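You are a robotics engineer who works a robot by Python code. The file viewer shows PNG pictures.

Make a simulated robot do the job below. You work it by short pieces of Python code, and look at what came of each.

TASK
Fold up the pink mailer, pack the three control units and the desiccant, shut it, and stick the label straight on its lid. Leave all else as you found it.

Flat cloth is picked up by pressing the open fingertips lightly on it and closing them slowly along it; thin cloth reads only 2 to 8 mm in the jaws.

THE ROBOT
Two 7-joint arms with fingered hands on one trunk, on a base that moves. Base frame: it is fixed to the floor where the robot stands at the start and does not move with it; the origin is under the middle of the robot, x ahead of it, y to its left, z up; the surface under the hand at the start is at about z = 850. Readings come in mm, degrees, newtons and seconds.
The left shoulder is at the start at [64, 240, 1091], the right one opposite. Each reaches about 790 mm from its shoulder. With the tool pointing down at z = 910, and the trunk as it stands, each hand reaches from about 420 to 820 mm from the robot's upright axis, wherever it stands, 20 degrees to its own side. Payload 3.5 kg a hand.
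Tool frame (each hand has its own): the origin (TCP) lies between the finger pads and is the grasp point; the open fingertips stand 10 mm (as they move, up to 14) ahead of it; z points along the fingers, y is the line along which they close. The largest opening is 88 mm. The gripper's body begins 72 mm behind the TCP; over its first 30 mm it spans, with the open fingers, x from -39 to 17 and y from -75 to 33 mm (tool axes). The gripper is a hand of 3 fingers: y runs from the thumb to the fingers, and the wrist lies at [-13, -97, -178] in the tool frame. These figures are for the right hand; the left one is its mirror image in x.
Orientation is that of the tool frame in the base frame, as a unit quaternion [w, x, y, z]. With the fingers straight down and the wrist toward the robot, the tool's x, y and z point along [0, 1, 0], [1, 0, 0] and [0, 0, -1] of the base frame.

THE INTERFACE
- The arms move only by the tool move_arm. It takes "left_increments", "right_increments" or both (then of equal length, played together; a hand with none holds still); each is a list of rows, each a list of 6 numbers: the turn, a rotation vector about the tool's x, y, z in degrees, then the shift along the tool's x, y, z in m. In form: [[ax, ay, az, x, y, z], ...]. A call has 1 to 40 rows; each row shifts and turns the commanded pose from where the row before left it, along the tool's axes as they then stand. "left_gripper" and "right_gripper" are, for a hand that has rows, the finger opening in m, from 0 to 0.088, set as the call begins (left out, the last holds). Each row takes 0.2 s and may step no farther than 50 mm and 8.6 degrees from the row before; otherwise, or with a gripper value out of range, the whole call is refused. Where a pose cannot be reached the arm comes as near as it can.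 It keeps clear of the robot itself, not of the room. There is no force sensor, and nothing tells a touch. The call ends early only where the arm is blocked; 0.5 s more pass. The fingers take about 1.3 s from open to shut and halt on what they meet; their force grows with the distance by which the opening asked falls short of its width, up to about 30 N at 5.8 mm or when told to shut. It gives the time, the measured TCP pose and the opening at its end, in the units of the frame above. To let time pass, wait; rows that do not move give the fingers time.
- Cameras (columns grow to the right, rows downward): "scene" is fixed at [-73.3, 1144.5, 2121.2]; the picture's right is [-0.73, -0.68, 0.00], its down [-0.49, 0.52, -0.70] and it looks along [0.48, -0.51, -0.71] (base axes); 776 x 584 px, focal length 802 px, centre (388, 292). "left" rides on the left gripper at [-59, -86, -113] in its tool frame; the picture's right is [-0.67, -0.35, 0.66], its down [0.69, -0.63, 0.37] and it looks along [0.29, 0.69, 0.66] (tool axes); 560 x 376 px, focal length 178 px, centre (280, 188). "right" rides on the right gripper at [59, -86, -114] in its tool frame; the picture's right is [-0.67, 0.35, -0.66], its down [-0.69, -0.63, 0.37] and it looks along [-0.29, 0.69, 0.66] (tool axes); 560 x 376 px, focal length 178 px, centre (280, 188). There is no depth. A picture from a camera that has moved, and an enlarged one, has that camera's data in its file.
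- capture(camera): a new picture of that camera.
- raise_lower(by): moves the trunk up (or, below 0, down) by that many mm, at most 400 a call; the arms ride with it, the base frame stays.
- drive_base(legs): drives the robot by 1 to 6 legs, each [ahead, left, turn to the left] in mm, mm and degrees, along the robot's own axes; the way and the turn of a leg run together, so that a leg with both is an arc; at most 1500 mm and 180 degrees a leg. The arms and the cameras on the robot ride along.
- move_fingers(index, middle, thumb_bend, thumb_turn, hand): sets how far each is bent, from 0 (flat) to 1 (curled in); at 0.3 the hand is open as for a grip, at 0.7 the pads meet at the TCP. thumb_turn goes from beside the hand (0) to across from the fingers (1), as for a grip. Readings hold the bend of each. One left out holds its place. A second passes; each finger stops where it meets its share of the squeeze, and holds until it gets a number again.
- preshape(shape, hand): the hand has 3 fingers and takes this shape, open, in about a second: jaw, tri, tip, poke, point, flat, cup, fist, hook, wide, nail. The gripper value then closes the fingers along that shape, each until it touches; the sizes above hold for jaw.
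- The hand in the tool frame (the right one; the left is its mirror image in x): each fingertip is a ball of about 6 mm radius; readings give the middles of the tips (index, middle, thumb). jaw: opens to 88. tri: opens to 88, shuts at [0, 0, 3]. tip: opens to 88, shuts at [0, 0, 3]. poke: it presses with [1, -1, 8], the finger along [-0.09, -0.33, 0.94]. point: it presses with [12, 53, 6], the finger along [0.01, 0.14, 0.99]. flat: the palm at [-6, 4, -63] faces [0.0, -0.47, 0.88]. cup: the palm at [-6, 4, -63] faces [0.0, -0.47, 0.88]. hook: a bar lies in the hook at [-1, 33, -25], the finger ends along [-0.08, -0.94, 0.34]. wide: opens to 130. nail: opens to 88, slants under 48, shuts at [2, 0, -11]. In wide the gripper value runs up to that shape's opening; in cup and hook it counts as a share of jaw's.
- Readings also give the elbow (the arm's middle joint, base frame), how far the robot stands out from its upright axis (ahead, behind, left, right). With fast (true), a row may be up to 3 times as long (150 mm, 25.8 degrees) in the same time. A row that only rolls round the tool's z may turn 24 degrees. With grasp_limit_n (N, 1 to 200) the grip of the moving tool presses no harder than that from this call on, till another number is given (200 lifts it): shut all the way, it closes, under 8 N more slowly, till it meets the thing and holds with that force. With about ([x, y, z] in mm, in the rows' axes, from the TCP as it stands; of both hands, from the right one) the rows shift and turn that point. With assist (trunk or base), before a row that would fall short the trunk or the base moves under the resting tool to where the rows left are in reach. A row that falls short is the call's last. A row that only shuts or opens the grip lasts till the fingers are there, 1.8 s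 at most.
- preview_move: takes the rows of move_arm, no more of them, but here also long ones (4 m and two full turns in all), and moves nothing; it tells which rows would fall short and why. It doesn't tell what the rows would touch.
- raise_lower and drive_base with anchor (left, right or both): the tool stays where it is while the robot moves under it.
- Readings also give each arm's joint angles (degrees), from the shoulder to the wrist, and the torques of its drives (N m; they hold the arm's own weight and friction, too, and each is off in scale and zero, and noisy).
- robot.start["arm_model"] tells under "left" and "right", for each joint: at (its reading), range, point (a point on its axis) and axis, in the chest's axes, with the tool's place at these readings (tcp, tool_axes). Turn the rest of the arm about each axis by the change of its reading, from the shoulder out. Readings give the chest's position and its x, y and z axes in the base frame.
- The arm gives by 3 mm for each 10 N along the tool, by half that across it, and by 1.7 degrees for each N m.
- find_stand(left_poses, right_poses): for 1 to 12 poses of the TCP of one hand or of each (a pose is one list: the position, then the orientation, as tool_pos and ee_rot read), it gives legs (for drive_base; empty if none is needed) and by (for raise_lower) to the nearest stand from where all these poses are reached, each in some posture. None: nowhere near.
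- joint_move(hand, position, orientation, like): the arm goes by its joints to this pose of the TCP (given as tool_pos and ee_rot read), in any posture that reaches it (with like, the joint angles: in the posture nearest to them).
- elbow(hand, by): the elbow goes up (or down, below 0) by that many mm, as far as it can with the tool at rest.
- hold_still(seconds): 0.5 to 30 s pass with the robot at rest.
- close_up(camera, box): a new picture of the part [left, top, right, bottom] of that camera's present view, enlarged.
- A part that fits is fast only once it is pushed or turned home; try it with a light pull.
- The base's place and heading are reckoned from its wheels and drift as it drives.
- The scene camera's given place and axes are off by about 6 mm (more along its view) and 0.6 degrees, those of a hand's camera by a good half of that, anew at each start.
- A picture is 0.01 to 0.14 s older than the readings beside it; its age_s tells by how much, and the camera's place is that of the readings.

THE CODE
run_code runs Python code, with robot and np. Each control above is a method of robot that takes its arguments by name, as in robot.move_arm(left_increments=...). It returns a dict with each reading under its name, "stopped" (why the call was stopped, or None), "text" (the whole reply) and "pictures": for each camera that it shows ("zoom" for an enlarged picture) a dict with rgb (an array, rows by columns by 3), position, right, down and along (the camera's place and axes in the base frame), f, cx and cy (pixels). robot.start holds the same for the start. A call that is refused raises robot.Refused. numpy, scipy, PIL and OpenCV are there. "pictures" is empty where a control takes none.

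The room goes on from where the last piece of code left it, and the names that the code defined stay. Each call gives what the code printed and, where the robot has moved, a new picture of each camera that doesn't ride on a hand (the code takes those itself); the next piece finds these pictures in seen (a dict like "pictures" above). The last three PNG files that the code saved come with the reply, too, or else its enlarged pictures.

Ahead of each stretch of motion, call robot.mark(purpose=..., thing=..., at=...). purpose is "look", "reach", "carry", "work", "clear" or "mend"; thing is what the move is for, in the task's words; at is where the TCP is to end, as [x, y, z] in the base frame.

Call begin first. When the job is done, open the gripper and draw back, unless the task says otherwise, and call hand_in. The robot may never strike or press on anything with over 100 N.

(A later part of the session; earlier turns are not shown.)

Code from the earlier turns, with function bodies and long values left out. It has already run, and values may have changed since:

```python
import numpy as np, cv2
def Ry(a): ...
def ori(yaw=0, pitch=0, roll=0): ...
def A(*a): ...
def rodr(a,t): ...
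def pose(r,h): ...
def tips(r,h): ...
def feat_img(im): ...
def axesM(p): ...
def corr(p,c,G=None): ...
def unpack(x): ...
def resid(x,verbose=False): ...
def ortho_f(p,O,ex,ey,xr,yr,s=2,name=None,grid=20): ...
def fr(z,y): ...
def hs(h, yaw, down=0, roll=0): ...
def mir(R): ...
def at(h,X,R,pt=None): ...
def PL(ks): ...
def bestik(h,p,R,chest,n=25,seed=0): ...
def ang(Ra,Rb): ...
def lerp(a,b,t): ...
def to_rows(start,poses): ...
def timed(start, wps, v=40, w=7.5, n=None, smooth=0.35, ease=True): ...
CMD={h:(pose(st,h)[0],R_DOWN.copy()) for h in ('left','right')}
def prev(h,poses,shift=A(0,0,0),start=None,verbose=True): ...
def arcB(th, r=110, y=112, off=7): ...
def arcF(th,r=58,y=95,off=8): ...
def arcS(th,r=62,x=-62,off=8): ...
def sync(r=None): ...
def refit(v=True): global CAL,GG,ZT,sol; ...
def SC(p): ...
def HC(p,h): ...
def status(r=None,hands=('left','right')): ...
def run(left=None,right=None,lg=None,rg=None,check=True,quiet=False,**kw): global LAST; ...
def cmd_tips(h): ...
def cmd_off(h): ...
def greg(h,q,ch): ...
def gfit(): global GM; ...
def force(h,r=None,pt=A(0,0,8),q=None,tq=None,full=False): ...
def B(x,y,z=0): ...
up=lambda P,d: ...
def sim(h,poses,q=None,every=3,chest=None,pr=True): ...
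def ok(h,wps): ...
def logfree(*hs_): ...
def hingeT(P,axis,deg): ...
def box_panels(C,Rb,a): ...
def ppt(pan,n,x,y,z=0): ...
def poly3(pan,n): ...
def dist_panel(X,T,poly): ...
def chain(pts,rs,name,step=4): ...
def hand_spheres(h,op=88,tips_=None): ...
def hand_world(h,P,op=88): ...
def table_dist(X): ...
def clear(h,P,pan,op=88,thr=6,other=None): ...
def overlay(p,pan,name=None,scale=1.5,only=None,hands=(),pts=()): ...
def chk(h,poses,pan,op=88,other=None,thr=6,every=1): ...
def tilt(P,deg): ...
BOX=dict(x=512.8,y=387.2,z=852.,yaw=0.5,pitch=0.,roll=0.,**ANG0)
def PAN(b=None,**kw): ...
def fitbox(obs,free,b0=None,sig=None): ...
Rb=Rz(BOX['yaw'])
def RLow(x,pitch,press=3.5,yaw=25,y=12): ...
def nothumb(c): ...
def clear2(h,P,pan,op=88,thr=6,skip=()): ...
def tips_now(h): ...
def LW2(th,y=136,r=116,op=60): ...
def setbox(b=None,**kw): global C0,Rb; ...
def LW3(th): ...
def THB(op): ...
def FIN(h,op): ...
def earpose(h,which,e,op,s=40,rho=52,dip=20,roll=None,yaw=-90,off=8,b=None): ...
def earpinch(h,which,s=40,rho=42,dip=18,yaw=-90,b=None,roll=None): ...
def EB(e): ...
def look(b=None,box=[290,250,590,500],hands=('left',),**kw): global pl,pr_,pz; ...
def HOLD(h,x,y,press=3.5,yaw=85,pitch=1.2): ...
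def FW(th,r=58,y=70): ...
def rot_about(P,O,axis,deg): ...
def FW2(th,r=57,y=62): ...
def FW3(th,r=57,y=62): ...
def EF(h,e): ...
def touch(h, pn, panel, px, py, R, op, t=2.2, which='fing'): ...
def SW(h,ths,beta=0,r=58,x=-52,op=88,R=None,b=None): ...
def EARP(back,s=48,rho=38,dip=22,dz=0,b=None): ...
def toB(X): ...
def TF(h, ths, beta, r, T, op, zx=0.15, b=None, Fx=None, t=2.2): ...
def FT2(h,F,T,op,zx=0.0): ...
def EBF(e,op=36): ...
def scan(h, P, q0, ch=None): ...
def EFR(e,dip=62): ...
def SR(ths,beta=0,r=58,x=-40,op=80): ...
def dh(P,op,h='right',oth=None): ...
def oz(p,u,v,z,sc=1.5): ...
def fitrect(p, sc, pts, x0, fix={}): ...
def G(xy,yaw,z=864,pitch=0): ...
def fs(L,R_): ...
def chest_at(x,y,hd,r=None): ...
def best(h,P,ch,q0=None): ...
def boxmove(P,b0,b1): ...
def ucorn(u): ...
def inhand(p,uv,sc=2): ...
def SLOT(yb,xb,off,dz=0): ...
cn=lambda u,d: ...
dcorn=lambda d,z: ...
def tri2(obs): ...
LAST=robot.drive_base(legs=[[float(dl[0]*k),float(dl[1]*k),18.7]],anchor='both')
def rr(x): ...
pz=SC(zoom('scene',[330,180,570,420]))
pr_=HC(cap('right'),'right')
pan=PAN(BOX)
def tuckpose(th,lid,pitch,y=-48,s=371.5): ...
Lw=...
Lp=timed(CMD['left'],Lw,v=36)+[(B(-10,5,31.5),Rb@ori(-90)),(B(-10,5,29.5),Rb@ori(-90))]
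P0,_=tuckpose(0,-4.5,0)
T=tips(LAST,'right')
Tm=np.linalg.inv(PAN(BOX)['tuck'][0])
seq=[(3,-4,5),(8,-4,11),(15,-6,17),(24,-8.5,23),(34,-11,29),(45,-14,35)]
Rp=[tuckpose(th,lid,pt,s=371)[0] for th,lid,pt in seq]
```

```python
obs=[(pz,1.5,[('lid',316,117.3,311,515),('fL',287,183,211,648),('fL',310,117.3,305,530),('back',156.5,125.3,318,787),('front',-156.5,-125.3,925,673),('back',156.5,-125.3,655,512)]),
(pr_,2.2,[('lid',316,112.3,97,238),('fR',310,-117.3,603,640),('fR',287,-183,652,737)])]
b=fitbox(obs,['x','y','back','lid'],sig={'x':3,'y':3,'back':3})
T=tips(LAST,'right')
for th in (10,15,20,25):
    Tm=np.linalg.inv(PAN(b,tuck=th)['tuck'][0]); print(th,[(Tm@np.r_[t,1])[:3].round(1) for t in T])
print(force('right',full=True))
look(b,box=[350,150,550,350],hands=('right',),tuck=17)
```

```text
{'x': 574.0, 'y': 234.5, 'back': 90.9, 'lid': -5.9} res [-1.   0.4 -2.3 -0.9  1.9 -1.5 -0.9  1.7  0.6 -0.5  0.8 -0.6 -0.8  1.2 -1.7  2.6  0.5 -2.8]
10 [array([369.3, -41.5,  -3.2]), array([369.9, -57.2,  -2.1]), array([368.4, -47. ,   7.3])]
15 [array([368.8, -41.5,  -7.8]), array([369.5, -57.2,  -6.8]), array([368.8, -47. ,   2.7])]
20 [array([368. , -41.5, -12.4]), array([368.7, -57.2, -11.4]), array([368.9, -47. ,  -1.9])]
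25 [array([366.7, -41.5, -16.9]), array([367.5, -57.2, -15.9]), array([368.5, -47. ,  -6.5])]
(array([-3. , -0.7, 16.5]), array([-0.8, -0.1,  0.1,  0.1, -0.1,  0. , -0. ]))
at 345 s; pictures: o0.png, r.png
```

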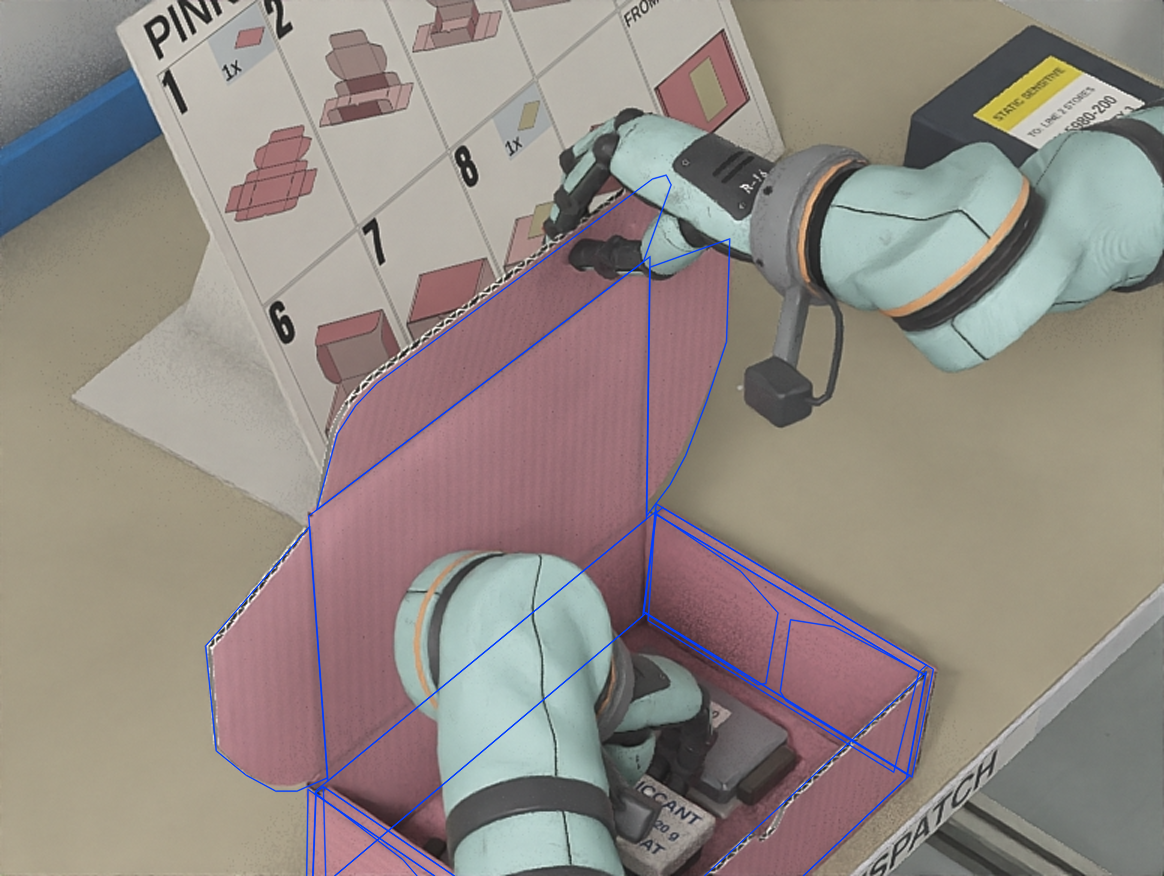

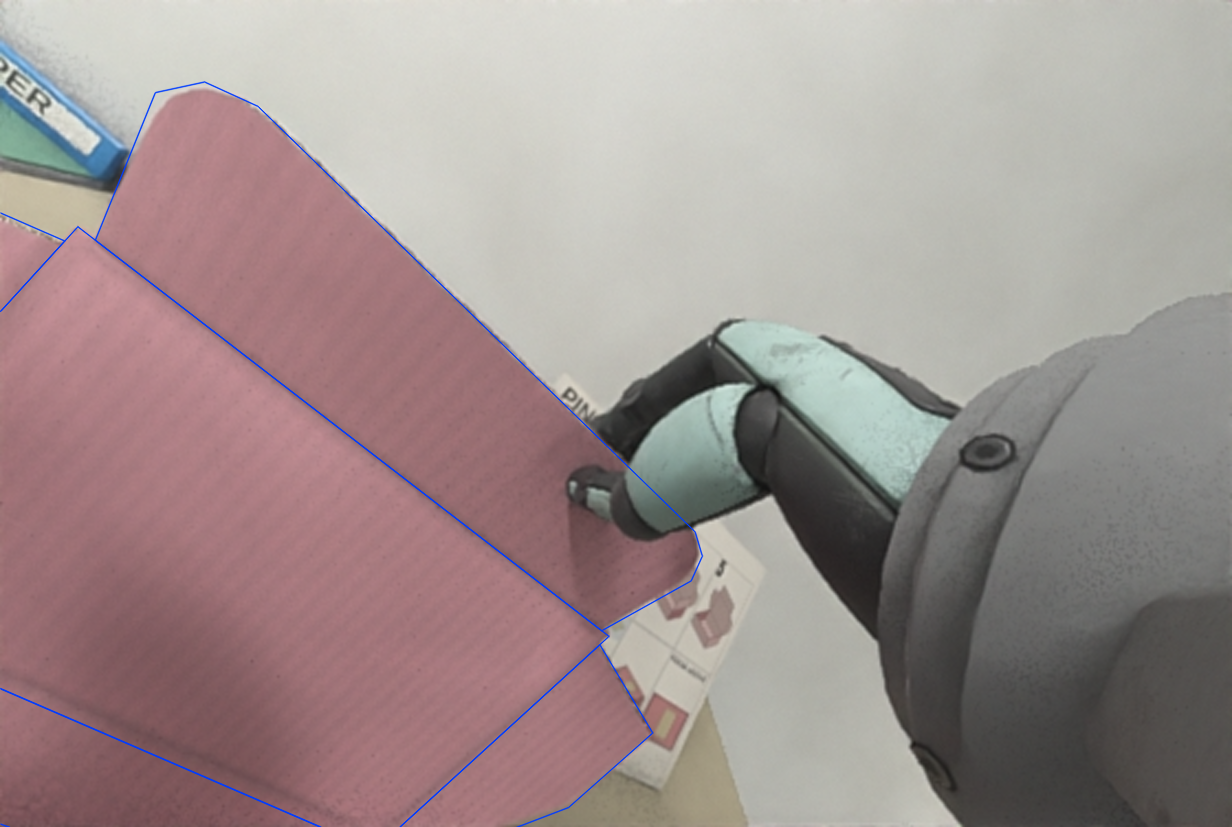

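```python
seq=[(42,-10,36),(42,-7,38),(48,-6,41),(56,-7,45),(65,-10,49),(74,-13,53)]
Rp=[tuckpose(th,lid,pt,s=370)[0] for th,lid,pt in seq]
print([toB(P[0]).round() for P in Rp])
run(right=Rp)
print(LAST['right_fingertips'],force('right'),force('left'))
look(BOX,box=[350,150,550,350],hands=('right',),lid=-13,tuck=74)
```

```text
[array([ 78., -48., 280.]), array([ 68., -48., 280.]), array([ 60., -48., 276.]), array([ 58., -48., 271.]), array([ 62., -48., 265.]), array([ 67., -48., 258.])]
t 346.7 rows 6
left pos [560.4 237.5 883.8] err [-2.5 -2.1  2.3] rot [ 0.1 -0.2 -0.2] open 37.6 q [ 50.  16. -30.  76.  93. -96. -19.] elb [ 340.  504. 1012.]
right pos [ 639.3  188.3 1115.1] err [-2.3 -0.4  4.9] rot [ 0.2 -0.8 -0. ] open 0.7 q [  74.   40.  -70.  112.   18. -101.  121.] elb [ 386. -115. 1148.]
[[7.2, 5.7, 4.0], [-10.1, 6.4, 4.1], [0.0, -5.2, 1.8]] [-1.6  0.5  6.7] [ 0.1 -0.4  3.2]
at 347 s; pictures: scene, o0.png, r.png
```

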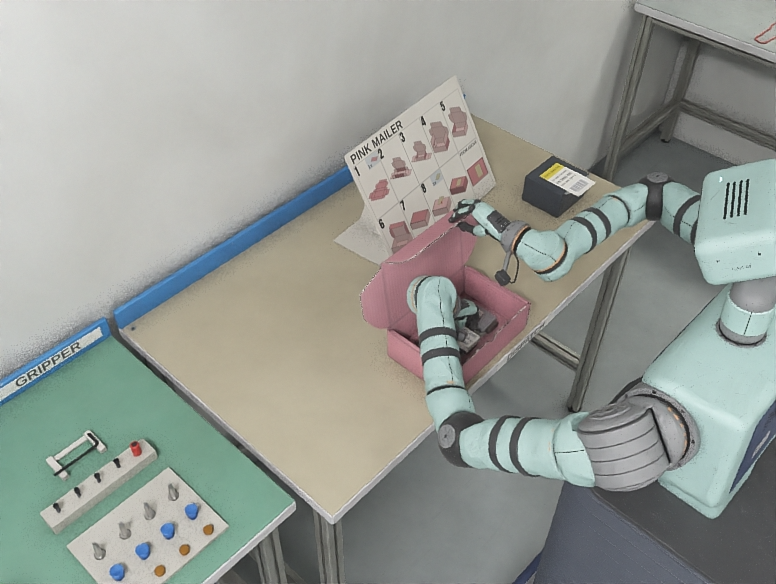

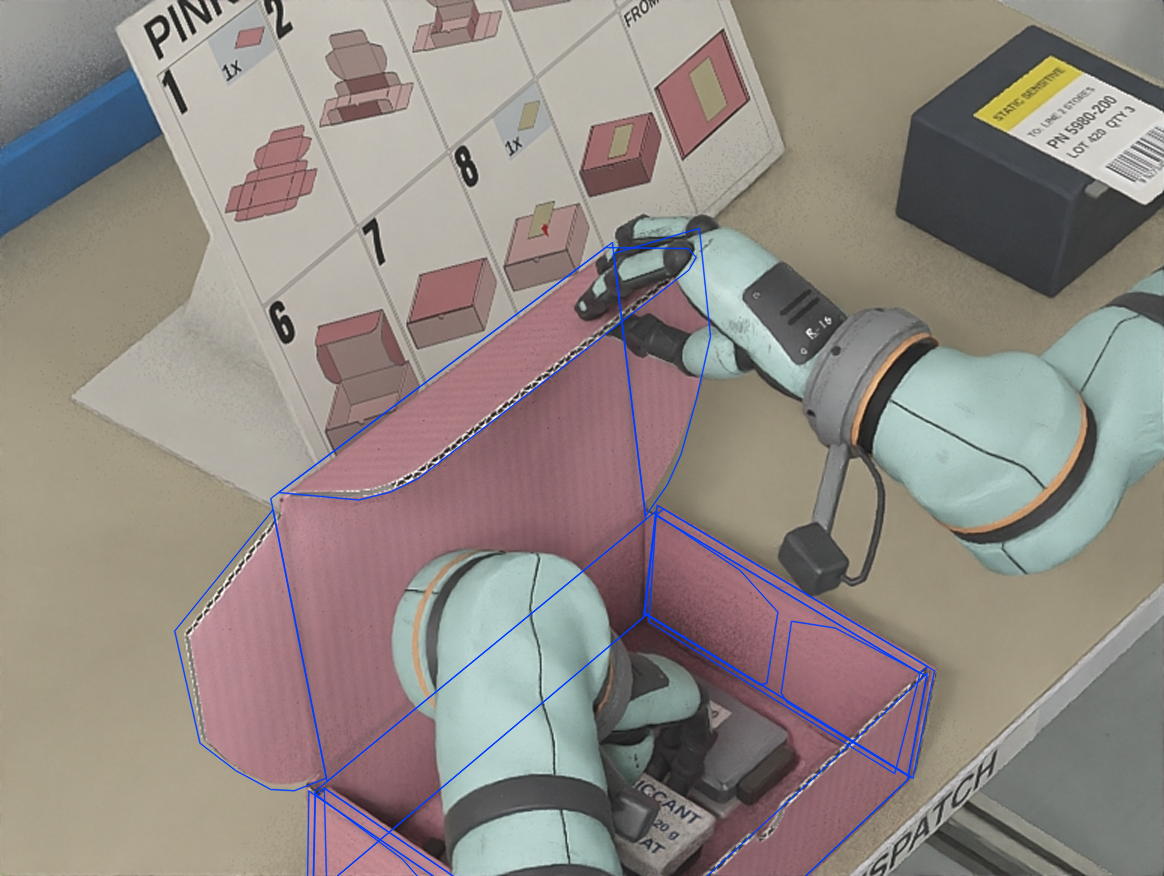

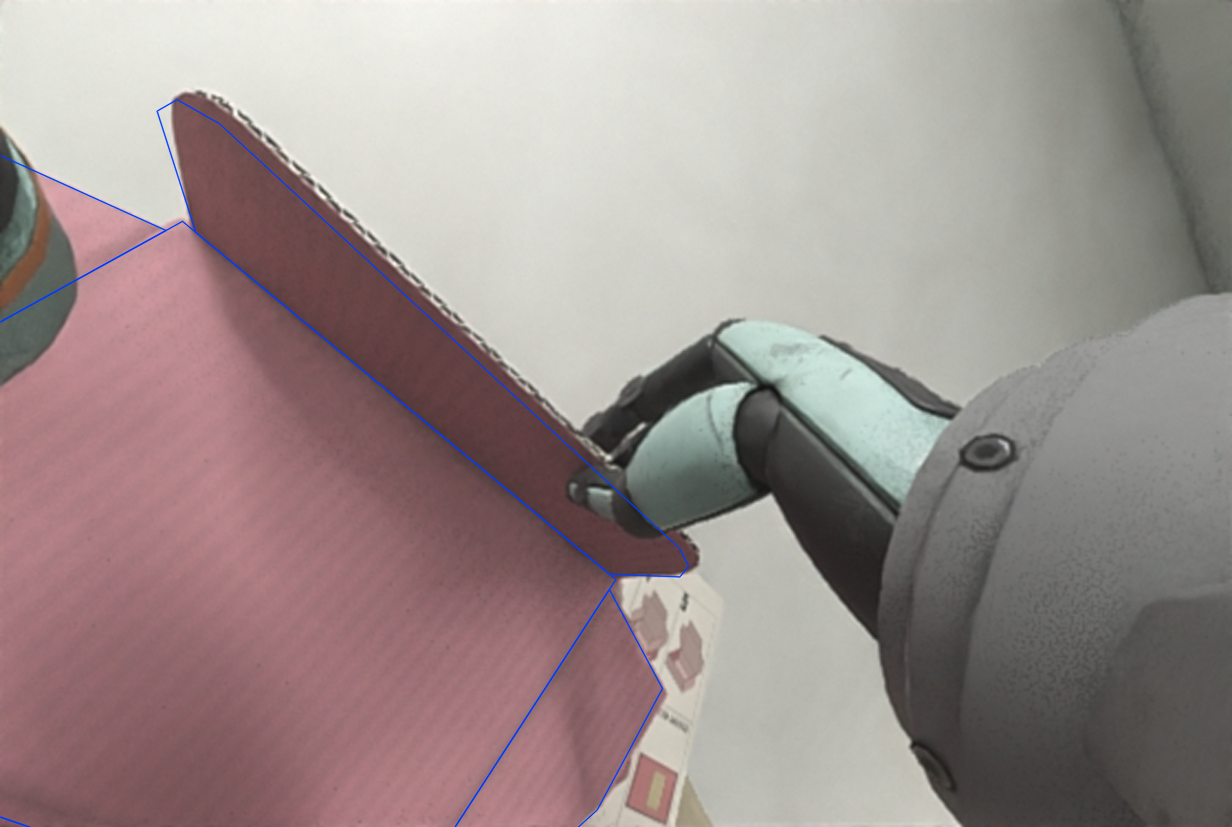

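```python
seq=[(83,-15,58),(92,-17,63),(100,-19,68),(106,-20,71)]
Rp=[tuckpose(th,lid,pt,s=369.5)[0] for th,lid,pt in seq]
oth=hand_world('left',pose(LAST,'left'),38)
print([dh(P,3,'right',oth) for P in Rp], clear2('left',pose(LAST,'left'),PAN(BOX,lid=-18,tuck=102),38,20))
run(right=Rp)
print(LAST['right_fingertips'],force('right'),force('left'))
look(BOX,box=[350,150,550,350],hands=('right',),lid=-19,tuck=100)
```

```text
[49, 40, 33, 27] ['tuck:wrist0 10']
t 348.0 rows 4
left pos [560.6 237.6 883.7] err [-2.3 -2.   2.2] rot [ 0.  -0.1 -0.2] open 37.5 q [ 50.  16. -30.  76.  93. -96. -19.] elb [ 342.  501. 1010.]
right pos [ 652.2  188.6 1083.6] err [-1.6 -0.4  2.2] rot [ 0.  -0.3  0.4] open 0.6 q [  69.   36.  -80.  103.  -10. -100.  134.] elb [ 379. -100. 1112.]
[[7.2, 5.7, 4.0], [-10.1, 6.4, 4.1], [0.0, -5.2, 1.8]] [-3.4  1.7  5.3] [-0.1 -0.2  4.4]
at 348 s; pictures: scene, o0.png, r.png
```

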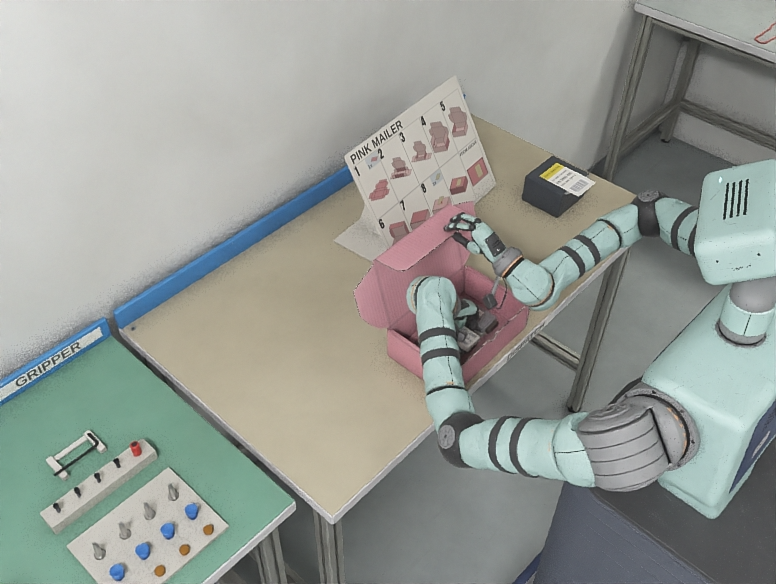

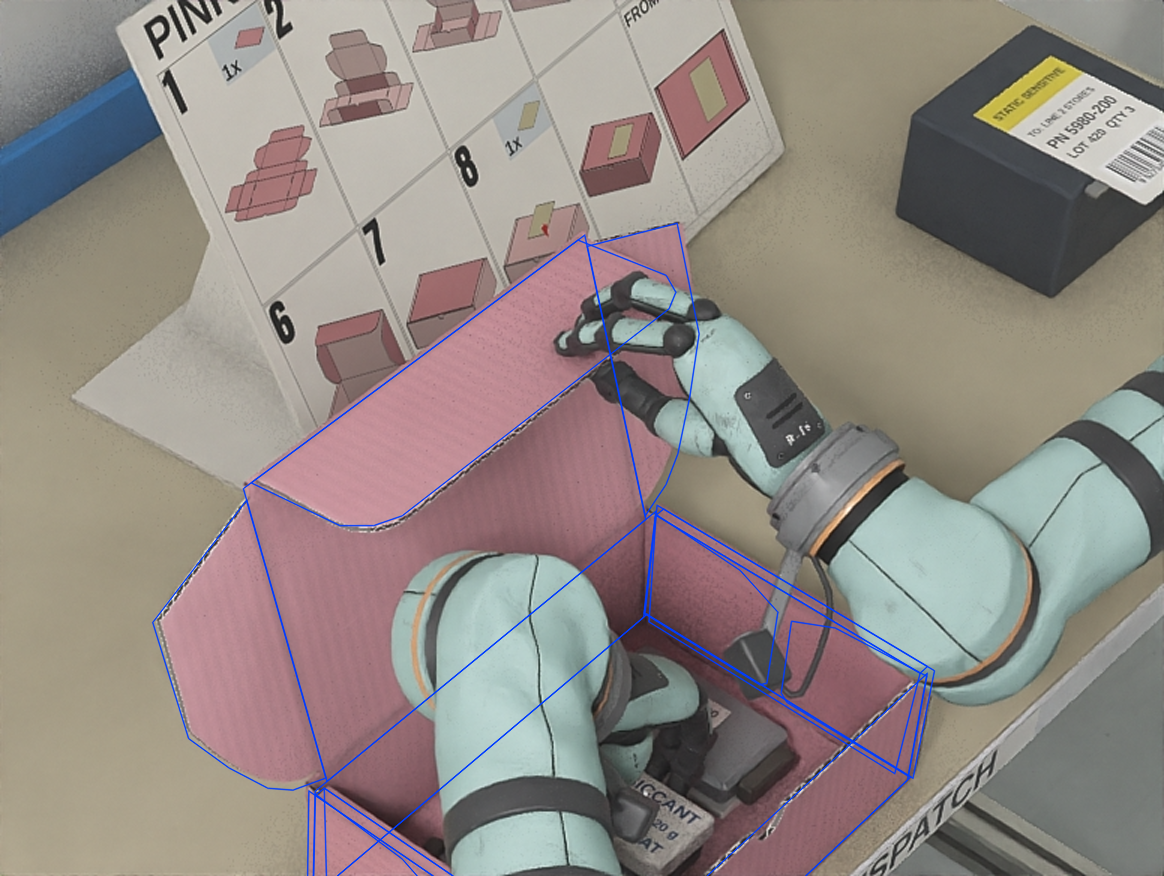

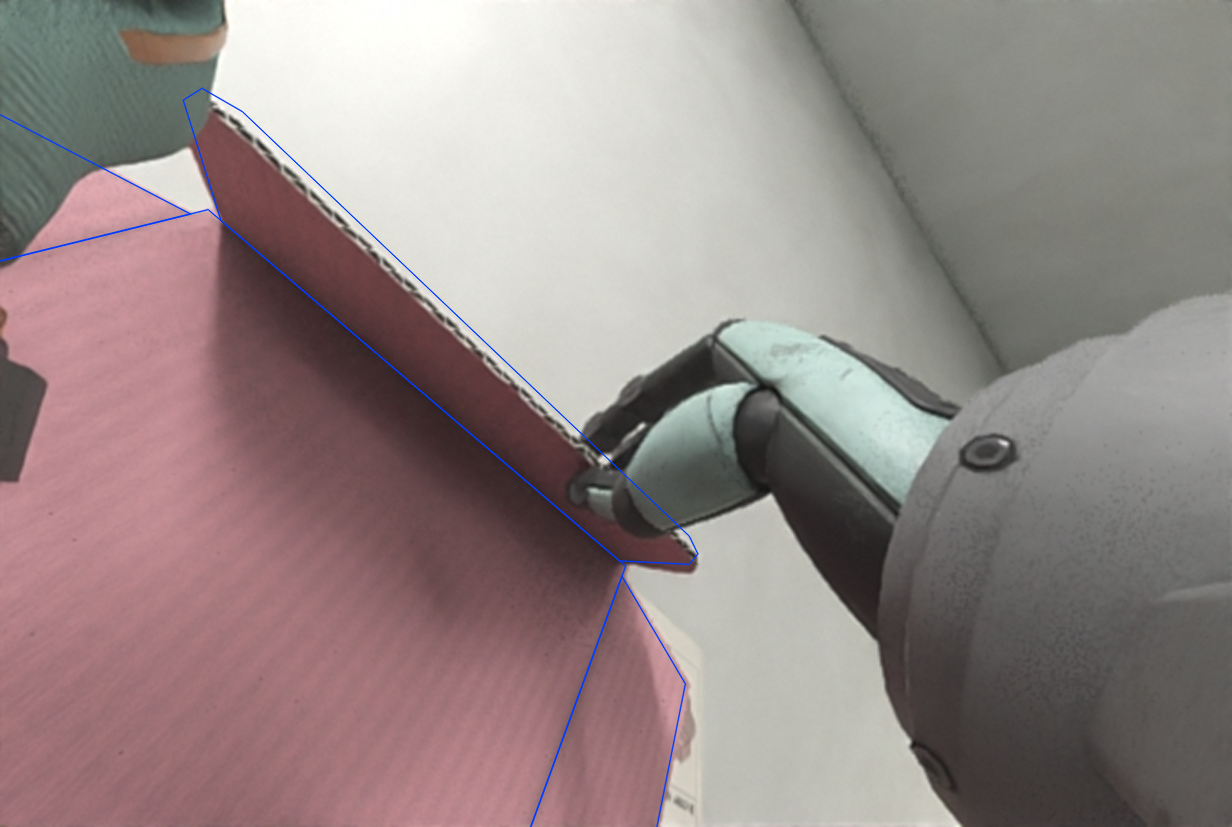

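```python
SG={'left':1,'right':-1}; FL={'left':'fL','right':'fR'}
def flappose(h,th,phi,yaw,dip,s=92,rho=47,tuck=62,b=None,roll=0):
    b=b or BOX
    pn=PAN(b,lid=phi+90-b['back'],tuck=tuck,fL=th,fR=th); R=Rb@Ry(-phi)@hs(h,yaw,dip,roll)
    X=ppt(pn,FL[h],156.5+s,SG[h]*(117.3+rho)); return (X-R@A(0,0,3),R),pn
for dip in (35,45,55):
    print('=== dip',dip)
    seq=[(0,-11,-90),(5,-6,-75),(15,-1,-62),(30,4,-50),(50,8,-40),(75,11,-30),(93,14,-22),(93,25,-22),(93,38,-22),(93,52,-22)]
    PL_=[];PR_=[]
    for th,phi,yaw in seq:
        Pl,pn=flappose('left',th,phi,yaw,dip); Pr,_=flappose('right',th,phi,yaw,dip); PL_.append(Pl); PR_.append(Pr)
        print(th,phi,toB(Pl[0]).round(),dh(Pr,3,'right',hand_world('left',Pl,3)),clear2('left',Pl,{k:v for k,v in pn.items() if k in('lid','tuck','sL','tL','front')},3,18))
    sim('left',PL_,every=1); sim('right',PR_,every=3)
```

```text
=== dip 35
0 -11 [ 99. 167. 167.] 311 []
5 -6 [ 87. 166. 169.] 312 []
15 -1 [ 70. 165. 169.] 306 []
30 4 [ 50. 160. 167.] 257 []
50 8 [ 31. 149. 162.] 195 []
75 11 [ 17. 131. 158.] 120 []
93 14 [ 11. 116. 154.] 53 []
93 25 [ -3. 116. 139.] 53 []
93 38 [-15. 116. 118.] 53 ['sL:palm0 18']
93 52 [-23. 116.  94.] 53 ['front:flange0 16', 'front:palm0 8', 'front:thb0 -12', 'sL:mid2 6', 'sL:palm0 5', 'sL:thb0 3', 'tL:idx2 17', 'tL:mid2 5', 'tL:palm0 10', 'tL:thb0 -0']
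0 [ 45.  36. -10.  78.  95. -78.  63.] elb [ 319.  610. 1038.] 
1 [ 37.  37. -12.  97.  71. -70.  85.] elb [ 285.  626. 1014.] 
2 [ 31.  33. -12. 109.  48. -73. 103.] elb [258. 612. 982.] 
3 [ 24.  22. -12. 118.  27. -78. 113.] elb [229. 568. 943.] 
4 [ 19.  11. -15. 121.   6. -80. 118.] elb [200. 516. 917.] 
5 [ 16.   0. -19. 120. -14. -79. 125.] elb [176. 459. 907.] 
6 [ 14.  -7. -22. 116. -31. -78. 134.] elb [163. 421. 908.] 
7 [  5.  -8. -24. 113. -53. -59. 143.] elb [119. 419. 902.] 
8 [ -1. -11. -21. 104. -90. -43. 170.] elb [ 88. 405. 904.] 
9 [  6.   5. -33.  93. -90. -67. 170.] elb [124. 483. 898.] ERR 14
0 [ 107.   51. -136.   73.   34.   35.  136.] elb [ 375. -131. 1295.] 
3 [ 40.  51. -40. 115.  28. -69. 145.] elb [ 276. -207. 1053.] 
6 [ 19.   4. -28. 115. -21. -86. 143.] elb [193.  -7. 912.] 
9 [  7.   6. -33.  93. -90. -64. 170.] elb [129. -24. 898.] ERR 14
=== dip 45
0 -11 [ 99. 166. 167.] 310 []
5 -6 [ 87. 166. 169.] 312 []
15 -1 [ 70. 165. 169.] 275 []
30 4 [ 50. 160. 167.] 221 []
50 8 [ 31. 149. 163.] 165 []
75 11 [ 17. 131. 158.] 96 []
93 14 [ 11. 116. 154.] 39 []
93 25 [ -3. 116. 139.] 39 []
93 38 [-15. 116. 119.] 39 []
93 52 [-23. 116.  94.] 39 ['front:palm0 10', 'front:thb0 -3', 'sL:mid2 6', 'sL:palm0 7', 'sL:thb0 9', 'tL:idx2 18', 'tL:mid2 4', 'tL:palm0 10', 'tL:thb0 5']
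0 [ 49.  36. -13.  79.  91. -85.  66.] elb [ 331.  607. 1053.] 
1 [ 42.  39. -15.  96.  71. -80.  88.] elb [ 304.  624. 1032.] 
2 [ 37.  36. -16. 108.  52. -85. 108.] elb [ 283.  619. 1007.] 
3 [ 31.  27. -17. 117.  35. -93. 120.] elb [262. 586. 970.] 
4 [ 26.  17. -19. 121.  17. -98. 125.] elb [238. 536. 937.] 
5 [  23.    5.  -22.  120.   -2. -100.  130.] elb [216. 476. 920.] 
6 [ 21.  -3. -24. 116. -17. -98. 135.] elb [199. 434. 916.] 
7 [ 12.  -3. -28. 115. -36. -80. 140.] elb [154. 442. 903.] 
8 [  1.  -8. -25. 108. -68. -54. 154.] elb [100. 417. 901.] 
9 [  2.  -3. -28.  98. -90. -58. 170.] elb [102. 445. 897.] ERR 7
0 [ 113.   46. -145.   73.   32.   33.  140.] elb [ 378. -102. 1322.] 
3 [ 61.  60. -62. 115.  40. -75. 157.] elb [ 316. -217. 1144.] 
6 [  29.   10.  -32.  115.   -1. -109.  151.] elb [242. -34. 933.] 
9 [  3.  -2. -28.  97. -90. -54. 170.] elb [106.  14. 897.] ERR 6
=== dip 55
0 -11 [100. 166. 168.] 308 []
5 -6 [ 87. 166. 169.] 279 []
15 -1 [ 70. 164. 169.] 232 []
30 4 [ 50. 159. 167.] 183 []
50 8 [ 31. 149. 163.] 133 []
75 11 [ 17. 130. 159.] 72 []
93 14 [ 12. 115. 155.] 22 []
93 25 [ -2. 115. 140.] 22 []
93 38 [-15. 115. 119.] 22 []
93 52 [-23. 115.  95.] 22 ['front:palm0 14', 'front:thb0 7', 'sL:mid2 6', 'sL:palm0 11', 'tL:idx2 18', 'tL:mid2 4', 'tL:palm0 14', 'tL:thb0 14']
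0 [ 53.  37. -16.  79.  88. -92.  69.] elb [ 344.  602. 1068.] 
1 [ 47.  39. -19.  95.  72. -90.  91.] elb [ 323.  619. 1051.] 
2 [ 43.  38. -21. 107.  58. -96. 112.] elb [ 308.  618. 1032.] 
3 [  38.   31.  -22.  115.   44. -107.  126.] elb [293. 592. 998.] 
4 [  33.   20.  -22.  118.   29. -116.  132.] elb [273. 543. 961.] 
5 [  30.    7.  -23.  118.   11. -118.  135.] elb [251. 481. 937.] 
6 [  28.   -2.  -24.  114.   -4. -116.  137.] elb [233. 436. 930.] 
7 [  19.    1.  -30.  116.  -21. -100.  141.] elb [192. 454. 912.] 
8 [  8.  -1. -31. 112. -47. -77. 148.] elb [135. 449. 900.] 
9 [ -2. -11. -23. 101. -89. -52. 170.] elb [ 86. 403. 904.] 
0 [ 91.  57. -94.  74. 129. -40.  47.] elb [ 364. -168. 1248.] 
3 [ 82.  62. -84. 113.  53. -77. 161.] elb [ 344. -197. 1222.] 
6 [  36.   13.  -34.  114.   18. -128.  158.] elb [278. -39. 956.] 
9 [  1.  -7. -26. 101. -83. -53. 169.] elb [ 97.  40. 899.]
at 348 s; pictures: none, as the robot has not moved
```

```python
def back(P,d): return (P[0]-P[1][:,2]*d,P[1])
DIP=48
SBL=back(flappose('left',0,-11,-90,DIP)[0],42); SBR=back(flappose('right',0,-11,-90,DIP)[0],42)
print(toB(SBL[0]).round(),toB(SBR[0]).round())
R0=CMD['right'][1]; L0=CMD['left'][1]
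Rw=[(B(50,-50,232),R0),(B(15,-100,228),lerp((A(0,0,0),R0),(A(0,0,0),SBR[1]),0.25)[1]),(B(25,-195,222),lerp((A(0,0,0),R0),(A(0,0,0),SBR[1]),0.65)[1]),(B(80,-218,214),SBR[1]),SBR]
Rp=timed(CMD['right'],Rw,v=34)
Lw=[(B(-12,5,45),L0),(B(-28,35,100),L0),(B(-25,120,150),lerp((A(0,0,0),L0),(A(0,0,0),SBL[1]),0.3)[1]),(B(20,205,195),lerp((A(0,0,0),L0),(A(0,0,0),SBL[1]),0.75)[1]),(B(78,220,212),SBL[1]),SBL]
Lp=[CMD['left']]+timed(CMD['left'],Lw,v=36)
print(len(Lp),len(Rp),ok('left',Lp),ok('right',Rp))
n=max(len(Lp),len(Rp)); Lp+= [Lp[-1]]*(n-len(Lp)); Rp+=[Rp[-1]]*(n-len(Rp))
for i in range(n):
    c=set()
    for lid in(-6,-17):
        pn=PAN(BOX,lid=lid,tuck=64)
        c|=set(['L'+s for s in clear2('left',Lp[i],pn,52,14,) if not s.startswith('floor')])|set(['R'+s for s in clear2('right',Rp[i],pn,44,14)])
    print(i,toB(Lp[i][0]).round(),toB(Rp[i][0]).round(),dh(Rp[i],44,'right',hand_world('left',Lp[i],52)),sorted(c))
oL=sim('left',Lp,every=4); oR=sim('right',Rp,every=3)
def pushpose(h,th,phi,yaw,dipw,op,s=92,rho=42,tuck=62,b=None):
    b=b or BOX
    pn=PAN(b,lid=phi+90-b['back'],tuck=tuck,fL=th,fR=th); R=Rb@hs(h,yaw,dipw)
    X=ppt(pn,FL[h],156.5+s,SG[h]*(117.3+rho),-7.2); f=A(-5*SG[h],op/2+6,3.3)
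    return (X-R@f,R),pn
for h,o in(('left',oL),('right',oR)):
    W=[flappose(h,th,phi,yaw,DIP) for th,phi,yaw in[(0,-11,-90),(12,-3,-66),(40,2,-50),(65,3,-47)]]+[pushpose(h,th,phi,yaw,d,36) for th,phi,yaw,d in[(80,3,-52,45),(100,4,-58,45),(100,20,-60,43),(100,35,-60,40),(100,50,-60,38)]]
    for k,(P,pn) in enumerate(W): print(toB(P[0]).round(),clear2(h,P,{k_:v for k_,v in pn.items() if k_ in('lid','tuck','sL','tL','sR','tR','front')+(('fL','fR') if k>3 else ())},3 if k<4 else 36,12))
    pp=timed(SBL if h=='left' else SBR,[w[0] for w in W],v=15,w=5)
    sim(h,pp,q=o[-1][0],every=4)
```

```text
[105. 194. 198.] [ 105. -194.  198.]
19 16 every row is in reach every row is in reach
0 [-10.   5.  30.] [ 64. -49. 231.] 46 ['Ltuck:wrist0 14', 'Rtuck:idx0 -6', 'Rtuck:idx2 9', 'Rtuck:mid1 5', 'Rtuck:mid2 0']
1 [-13.   8.  46.] [ 45. -59. 231.] 68 ['Ltuck:wrist0 3', 'Rtuck:idx1 -6', 'Rtuck:mid2 -6']
2 [-21.  23.  77.] [ 33. -74. 230.] 73 ['Ltuck:wrist0 0', 'Rtuck:idx1 -0', 'Rtuck:mid1 -8']
3 [-27.  41. 101.] [ 22. -90. 229.] 91 ['Ltuck:wrist0 10', 'Rtuck:idx1 6', 'Rtuck:mid1 1']
4 [-27.  61. 115.] [  17. -107.  228.] 119 ['Rtuck:idx1 11', 'Rtuck:mid2 13']
5 [-26.  82. 128.] [  18. -125.  226.] 154 []
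6 [-26. 103. 140.] [  20. -143.  225.] 195 []
7 [-23. 121. 151.] [  22. -162.  224.] 236 []
8 [-16. 136. 159.] [  23. -180.  223.] 274 []
9 [ -9. 150. 166.] [  29. -194.  222.] 304 []
10 [ -2. 164. 173.] [  40. -201.  220.] 326 []
11 [  6. 178. 181.] [  52. -206.  218.] 347 []
12 [ 13. 192. 188.] [  64. -211.  216.] 369 []
13 [ 22. 204. 195.] [  77. -214.  213.] 387 []
14 [ 38. 210. 200.] [  95. -204.  205.] 386 ['RfR:idx2 9']
15 [ 55. 214. 205.] [ 105. -194.  198.] 383 ['RfR:idx2 5', 'RfR:mid2 14']
16 [ 72. 216. 209.] [ 105. -194.  198.] 387 ['RfR:idx2 5', 'RfR:mid2 14']
17 [ 93. 206. 204.] [ 105. -194.  198.] 377 ['LfL:idx2 11', 'RfR:idx2 5', 'RfR:mid2 14']
18 [105. 194. 198.] [ 105. -194.  198.] 365 ['LfL:idx2 10', 'RfR:idx2 5', 'RfR:mid2 14']
0 [ 51.  16. -30.  74.  94. -95. -20.] elb [ 342.  501. 1014.] 
4 [ 51.  31. -29.  91. 107. -99.  -0.] elb [ 343.  572. 1042.] 
8 [ 47.  44. -22.  96. 112. -93.  20.] elb [ 315.  638. 1061.] 
12 [ 45.  51. -18.  94. 111. -87.  41.] elb [ 296.  672. 1080.] 
16 [ 50.  53. -21.  85. 105. -83.  65.] elb [ 312.  670. 1104.] 
18 [ 55.  47. -24.  76. 101. -81.  65.] elb [ 337.  641. 1104.] 
0 [  66.   36.  -77.  105.  -11. -100.  131.] elb [ 373. -106. 1098.] 
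3 [ 57.  47. -64. 123.   3. -93. 123.] elb [ 336. -168. 1090.] 
6 [ 54.  61. -52. 126.  27. -74. 116.] elb [ 299. -228. 1128.] 
9 [ 60.  75. -53. 116.  57. -49.  99.] elb [ 272. -260. 1191.] 
12 [ 70.  71. -60.  92. 106. -48.  62.] elb [ 303. -238. 1207.] 
15 [ 70.  56. -54.  71. 118. -62.  54.] elb [ 348. -189. 1174.] 
18 [ 68.  55. -49.  71. 115. -65.  55.] elb [ 348. -187. 1163.] 
[ 99. 166. 167.] []
[ 76. 165. 169.] []
[ 47. 155. 168.] []
[ 33. 139. 167.] []
[ 14. 122. 163.] ['fL:idx2 -0', 'fL:mid2 6']
[  9. 109. 162.] ['fL:idx2 -0', 'fL:mid2 9']
[-14. 110. 145.] ['fL:idx2 -0', 'fL:mid2 9']
[-30. 110. 124.] ['fL:idx2 -0', 'fL:mid2 9', 'fL:thb1 9']
[-40. 110.  99.] ['sL:mid2 8', 'tL:mid2 7', 'fL:idx2 -0', 'fL:mid2 9', 'fL:thb2 1']
0 [ 55.  47. -24.  77. 100. -80.  66.] elb [ 336.  640. 1100.] 
4 [ 49.  47. -27.  89.  84. -73.  80.] elb [ 319.  647. 1079.] 
8 [ 43.  46. -27. 107.  57. -82. 115.] elb [ 298.  650. 1053.] 
12 [  34.   26.  -21.  119.   37. -106.  128.] elb [274. 573. 972.] 
16 [ 28.  24. -20. 124.  40. -98. 118.] elb [245. 570. 953.] 
20 [ 14.  23. -21. 127.  28. -80. 111.] elb [173. 574. 924.] 
21 [ 12.  22. -21. 127.  26. -78. 110.] elb [164. 572. 921.] 
[  99. -166.  167.] []
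[  76. -165.  169.] []
[  47. -155.  168.] []
[  33. -139.  167.] []
[  14. -122.  163.] ['fR:idx2 -0', 'fR:mid2 6']
[   9. -109.  162.] ['fR:idx2 -0', 'fR:mid2 9']
[ -14. -110.  145.] ['fR:idx2 -0', 'fR:mid2 9']
[ -30. -110.  124.] ['fR:idx2 -0', 'fR:mid2 9', 'fR:thb1 9']
[ -40. -110.   99.] ['sR:mid2 8', 'tR:mid2 7', 'fR:idx2 -0', 'fR:mid2 9', 'fR:thb2 1']
0 [ 67.  54. -48.  71. 114. -64.  56.] elb [ 348. -186. 1158.] 
4 [ 64.  57. -53.  85.  94. -53.  75.] elb [ 335. -199. 1150.] 
8 [ 58.  58. -51. 105.  59. -64. 122.] elb [ 317. -213. 1134.] 
12 [ 41.  37. -31. 117.  42. -99. 137.] elb [ 295. -154. 1018.] 
16 [ 33.  34. -28. 122.  43. -91. 124.] elb [ 266. -149.  989.] 
20 [ 19.  31. -26. 125.  30. -76. 116.] elb [ 195. -145.  947.] 
21 [ 17.  30. -26. 125.  29. -74. 114.] elb [ 186. -141.  942.]
at 348 s; pictures: scene
```

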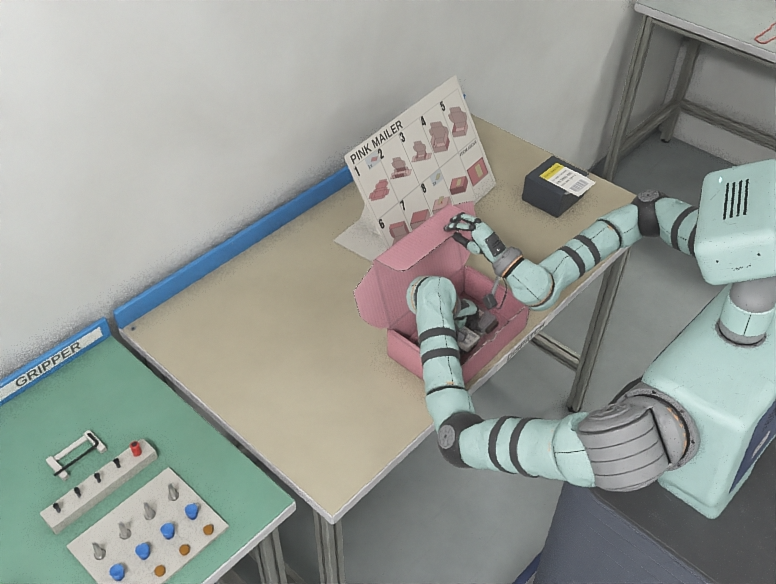

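```python
def rl(Ra,Rb_,t): return lerp((A(0,0,0),Ra),(A(0,0,0),Rb_),t)[1]
SBL=back(flappose('left',0,-11,-90,DIP)[0],48); SBR=back(flappose('right',0,-11,-90,DIP)[0],48)
Rw=[(B(58,-48,248),R0),(B(18,-58,256),rl(R0,SBR[1],0.05)),(B(2,-115,245),rl(R0,SBR[1],0.28)),(B(25,-200,228),rl(R0,SBR[1],0.65)),(B(80,-222,218),SBR[1]),SBR]
Rp=timed(CMD['right'],Rw,v=32)
Lw=[(B(-12,6,44),L0),(B(-34,28,66),L0),(B(-40,70,112),rl(L0,SBL[1],0.08)),(B(-32,130,152),rl(L0,SBL[1],0.33)),(B(20,210,195),rl(L0,SBL[1],0.75)),(B(78,224,216),SBL[1]),SBL]
Lp=[CMD['left']]+timed(CMD['left'],Lw,v=34)
print(len(Lp),len(Rp),ok('left',Lp),ok('right',Rp))
n=max(len(Lp),len(Rp)); Lp+= [Lp[-1]]*(n-len(Lp)); Rp+=[Rp[-1]]*(n-len(Rp))
for i in range(n):
    c=set()
    for lid in(-7,-17):
        pn=PAN(BOX,lid=lid,tuck=64)
        c|=set(['L'+s for s in clear2('left',Lp[i],pn,52,14,) if not s.startswith('floor')])|set(['R'+s for s in clear2('right',Rp[i],pn,48,14)])
    print(i,toB(Lp[i][0]).round(),toB(Rp[i][0]).round(),dh(Rp[i],44,'right',hand_world('left',Lp[i],52)),sorted(c))
oR=sim('right',Rp,every=3)
```

```text
20 16 every row is in reach every row is in reach
0 [-10.   5.  30.] [ 67. -48. 239.] 43 ['Rtuck:idx0 2', 'Rtuck:idx2 -2', 'Rtuck:mid2 -4', 'Rtuck:mid2 10']
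1 [-14.   9.  43.] [ 40. -53. 251.] 68 ['Ltuck:wrist0 9', 'Rtuck:idx2 3', 'Rtuck:mid2 5']
2 [-29.  26.  64.] [ 19. -65. 254.] 93 ['Rtuck:idx2 5', 'Rtuck:mid2 4']
3 [-37.  47.  86.] [ 11. -84. 251.] 108 ['Rtuck:idx2 8', 'Rtuck:mid2 7']
4 [-39.  67. 108.] [   5. -104.  247.] 134 ['Rtuck:idx2 13']
5 [-38.  85. 122.] [   5. -124.  243.] 163 []
6 [-36. 102. 133.] [  10. -143.  239.] 196 []
7 [-33. 119. 145.] [  15. -162.  236.] 233 []
8 [-28. 134. 154.] [  20. -181.  232.] 271 []
9 [-20. 148. 162.] [  26. -197.  228.] 304 []
10 [-12. 161. 169.] [  38. -205.  226.] 327 []
11 [ -3. 174. 176.] [  51. -210.  223.] 348 []
12 [  6. 188. 183.] [  63. -215.  221.] 369 []
13 [ 14. 201. 190.] [  77. -218.  218.] 387 []
14 [ 26. 210. 197.] [  96. -208.  209.] 390 ['RfR:idx2 14']
15 [ 42. 215. 203.] [ 106. -198.  202.] 387 ['RfR:idx2 9']
16 [ 58. 219. 209.] [ 106. -198.  202.] 393 ['RfR:idx2 9']
17 [ 75. 220. 212.] [ 106. -198.  202.] 395 ['RfR:idx2 9']
18 [ 95. 209. 208.] [ 106. -198.  202.] 384 ['RfR:idx2 9']
19 [106. 198. 202.] [ 106. -198.  202.] 373 ['LfL:idx2 12', 'RfR:idx2 9']
0 [  68.   36.  -77.  105.  -10. -100.  131.] elb [ 376. -105. 1104.] 
3 [ 58.  45. -63. 126.   3. -99. 121.] elb [ 341. -161. 1090.] 
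6 [ 53.  61. -49. 130.  26. -79. 116.] elb [ 297. -227. 1123.] 
9 [ 57.  75. -49. 118.  56. -51.  99.] elb [ 268. -262. 1185.] 
12 [ 68.  70. -57.  92. 106. -50.  63.] elb [ 300. -240. 1202.] 
15 [ 70.  56. -52.  70. 118. -64.  54.] elb [ 347. -189. 1171.] 
18 [ 68.  54. -47.  70. 115. -67.  55.] elb [ 348. -187. 1161.] 
19 [ 67.  54. -46.  70. 114. -67.  56.] elb [ 348. -186. 1158.]
at 348 s; pictures: scene
```

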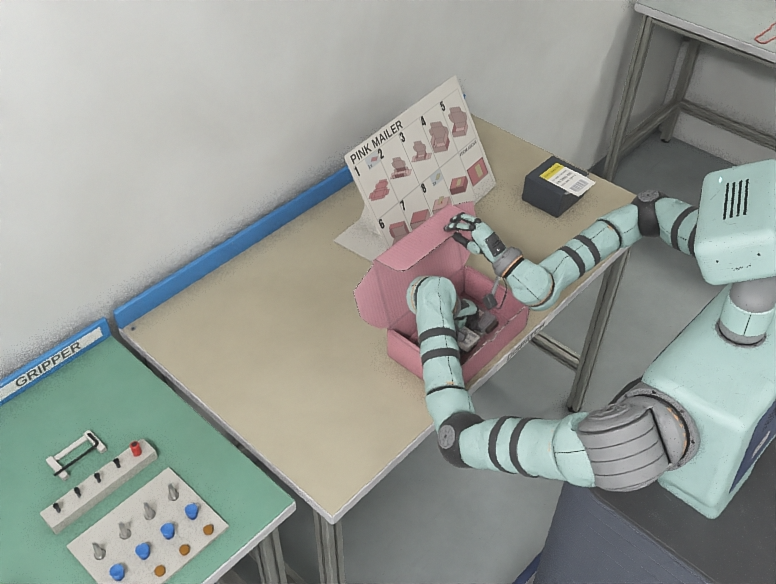

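```python
Rp2=[(CMD['right'][0]+A(-2,0,3),R0)]+timed((CMD['right'][0]+A(-2,0,3),R0),Rw,v=30,n=19)
Lp2=[(B(-10,5,31.5),L0),(B(-10,5,34),L0)]+timed((B(-10,5,34),L0),Lw,v=34)
print(len(Rp2),len(Lp2))
robot.mark(purpose='reach',thing="mailer's side flaps",at=[float(v) for v in SBR[0]])
run(left=Lp2,right=Rp2,lg=52,rg=48)
look(BOX,box=[330,170,570,410],hands=('left','right'),lid=-11,tuck=62)
```

```text
20 20
t 352.6 rows 20
left pos [ 672.4  435.1 1057.2] err [-1.6 -1.   2.9] rot [ 0.2 -0.2 -0.2] open 51.2 q [ 54.  46. -18.  79. 100. -86.  68.] elb [ 335.  639. 1092.]
right pos [ 684.8   38.7 1055.2] err [ 0.1 -0.7  0.9] rot [-0.1 -0.1  0.1] open 47.6 q [ 81.  62. -74.  72. 131. -51.  46.] elb [ 346. -196. 1220.]
at 353 s; pictures: scene, o0.png, l.png, r.png
```

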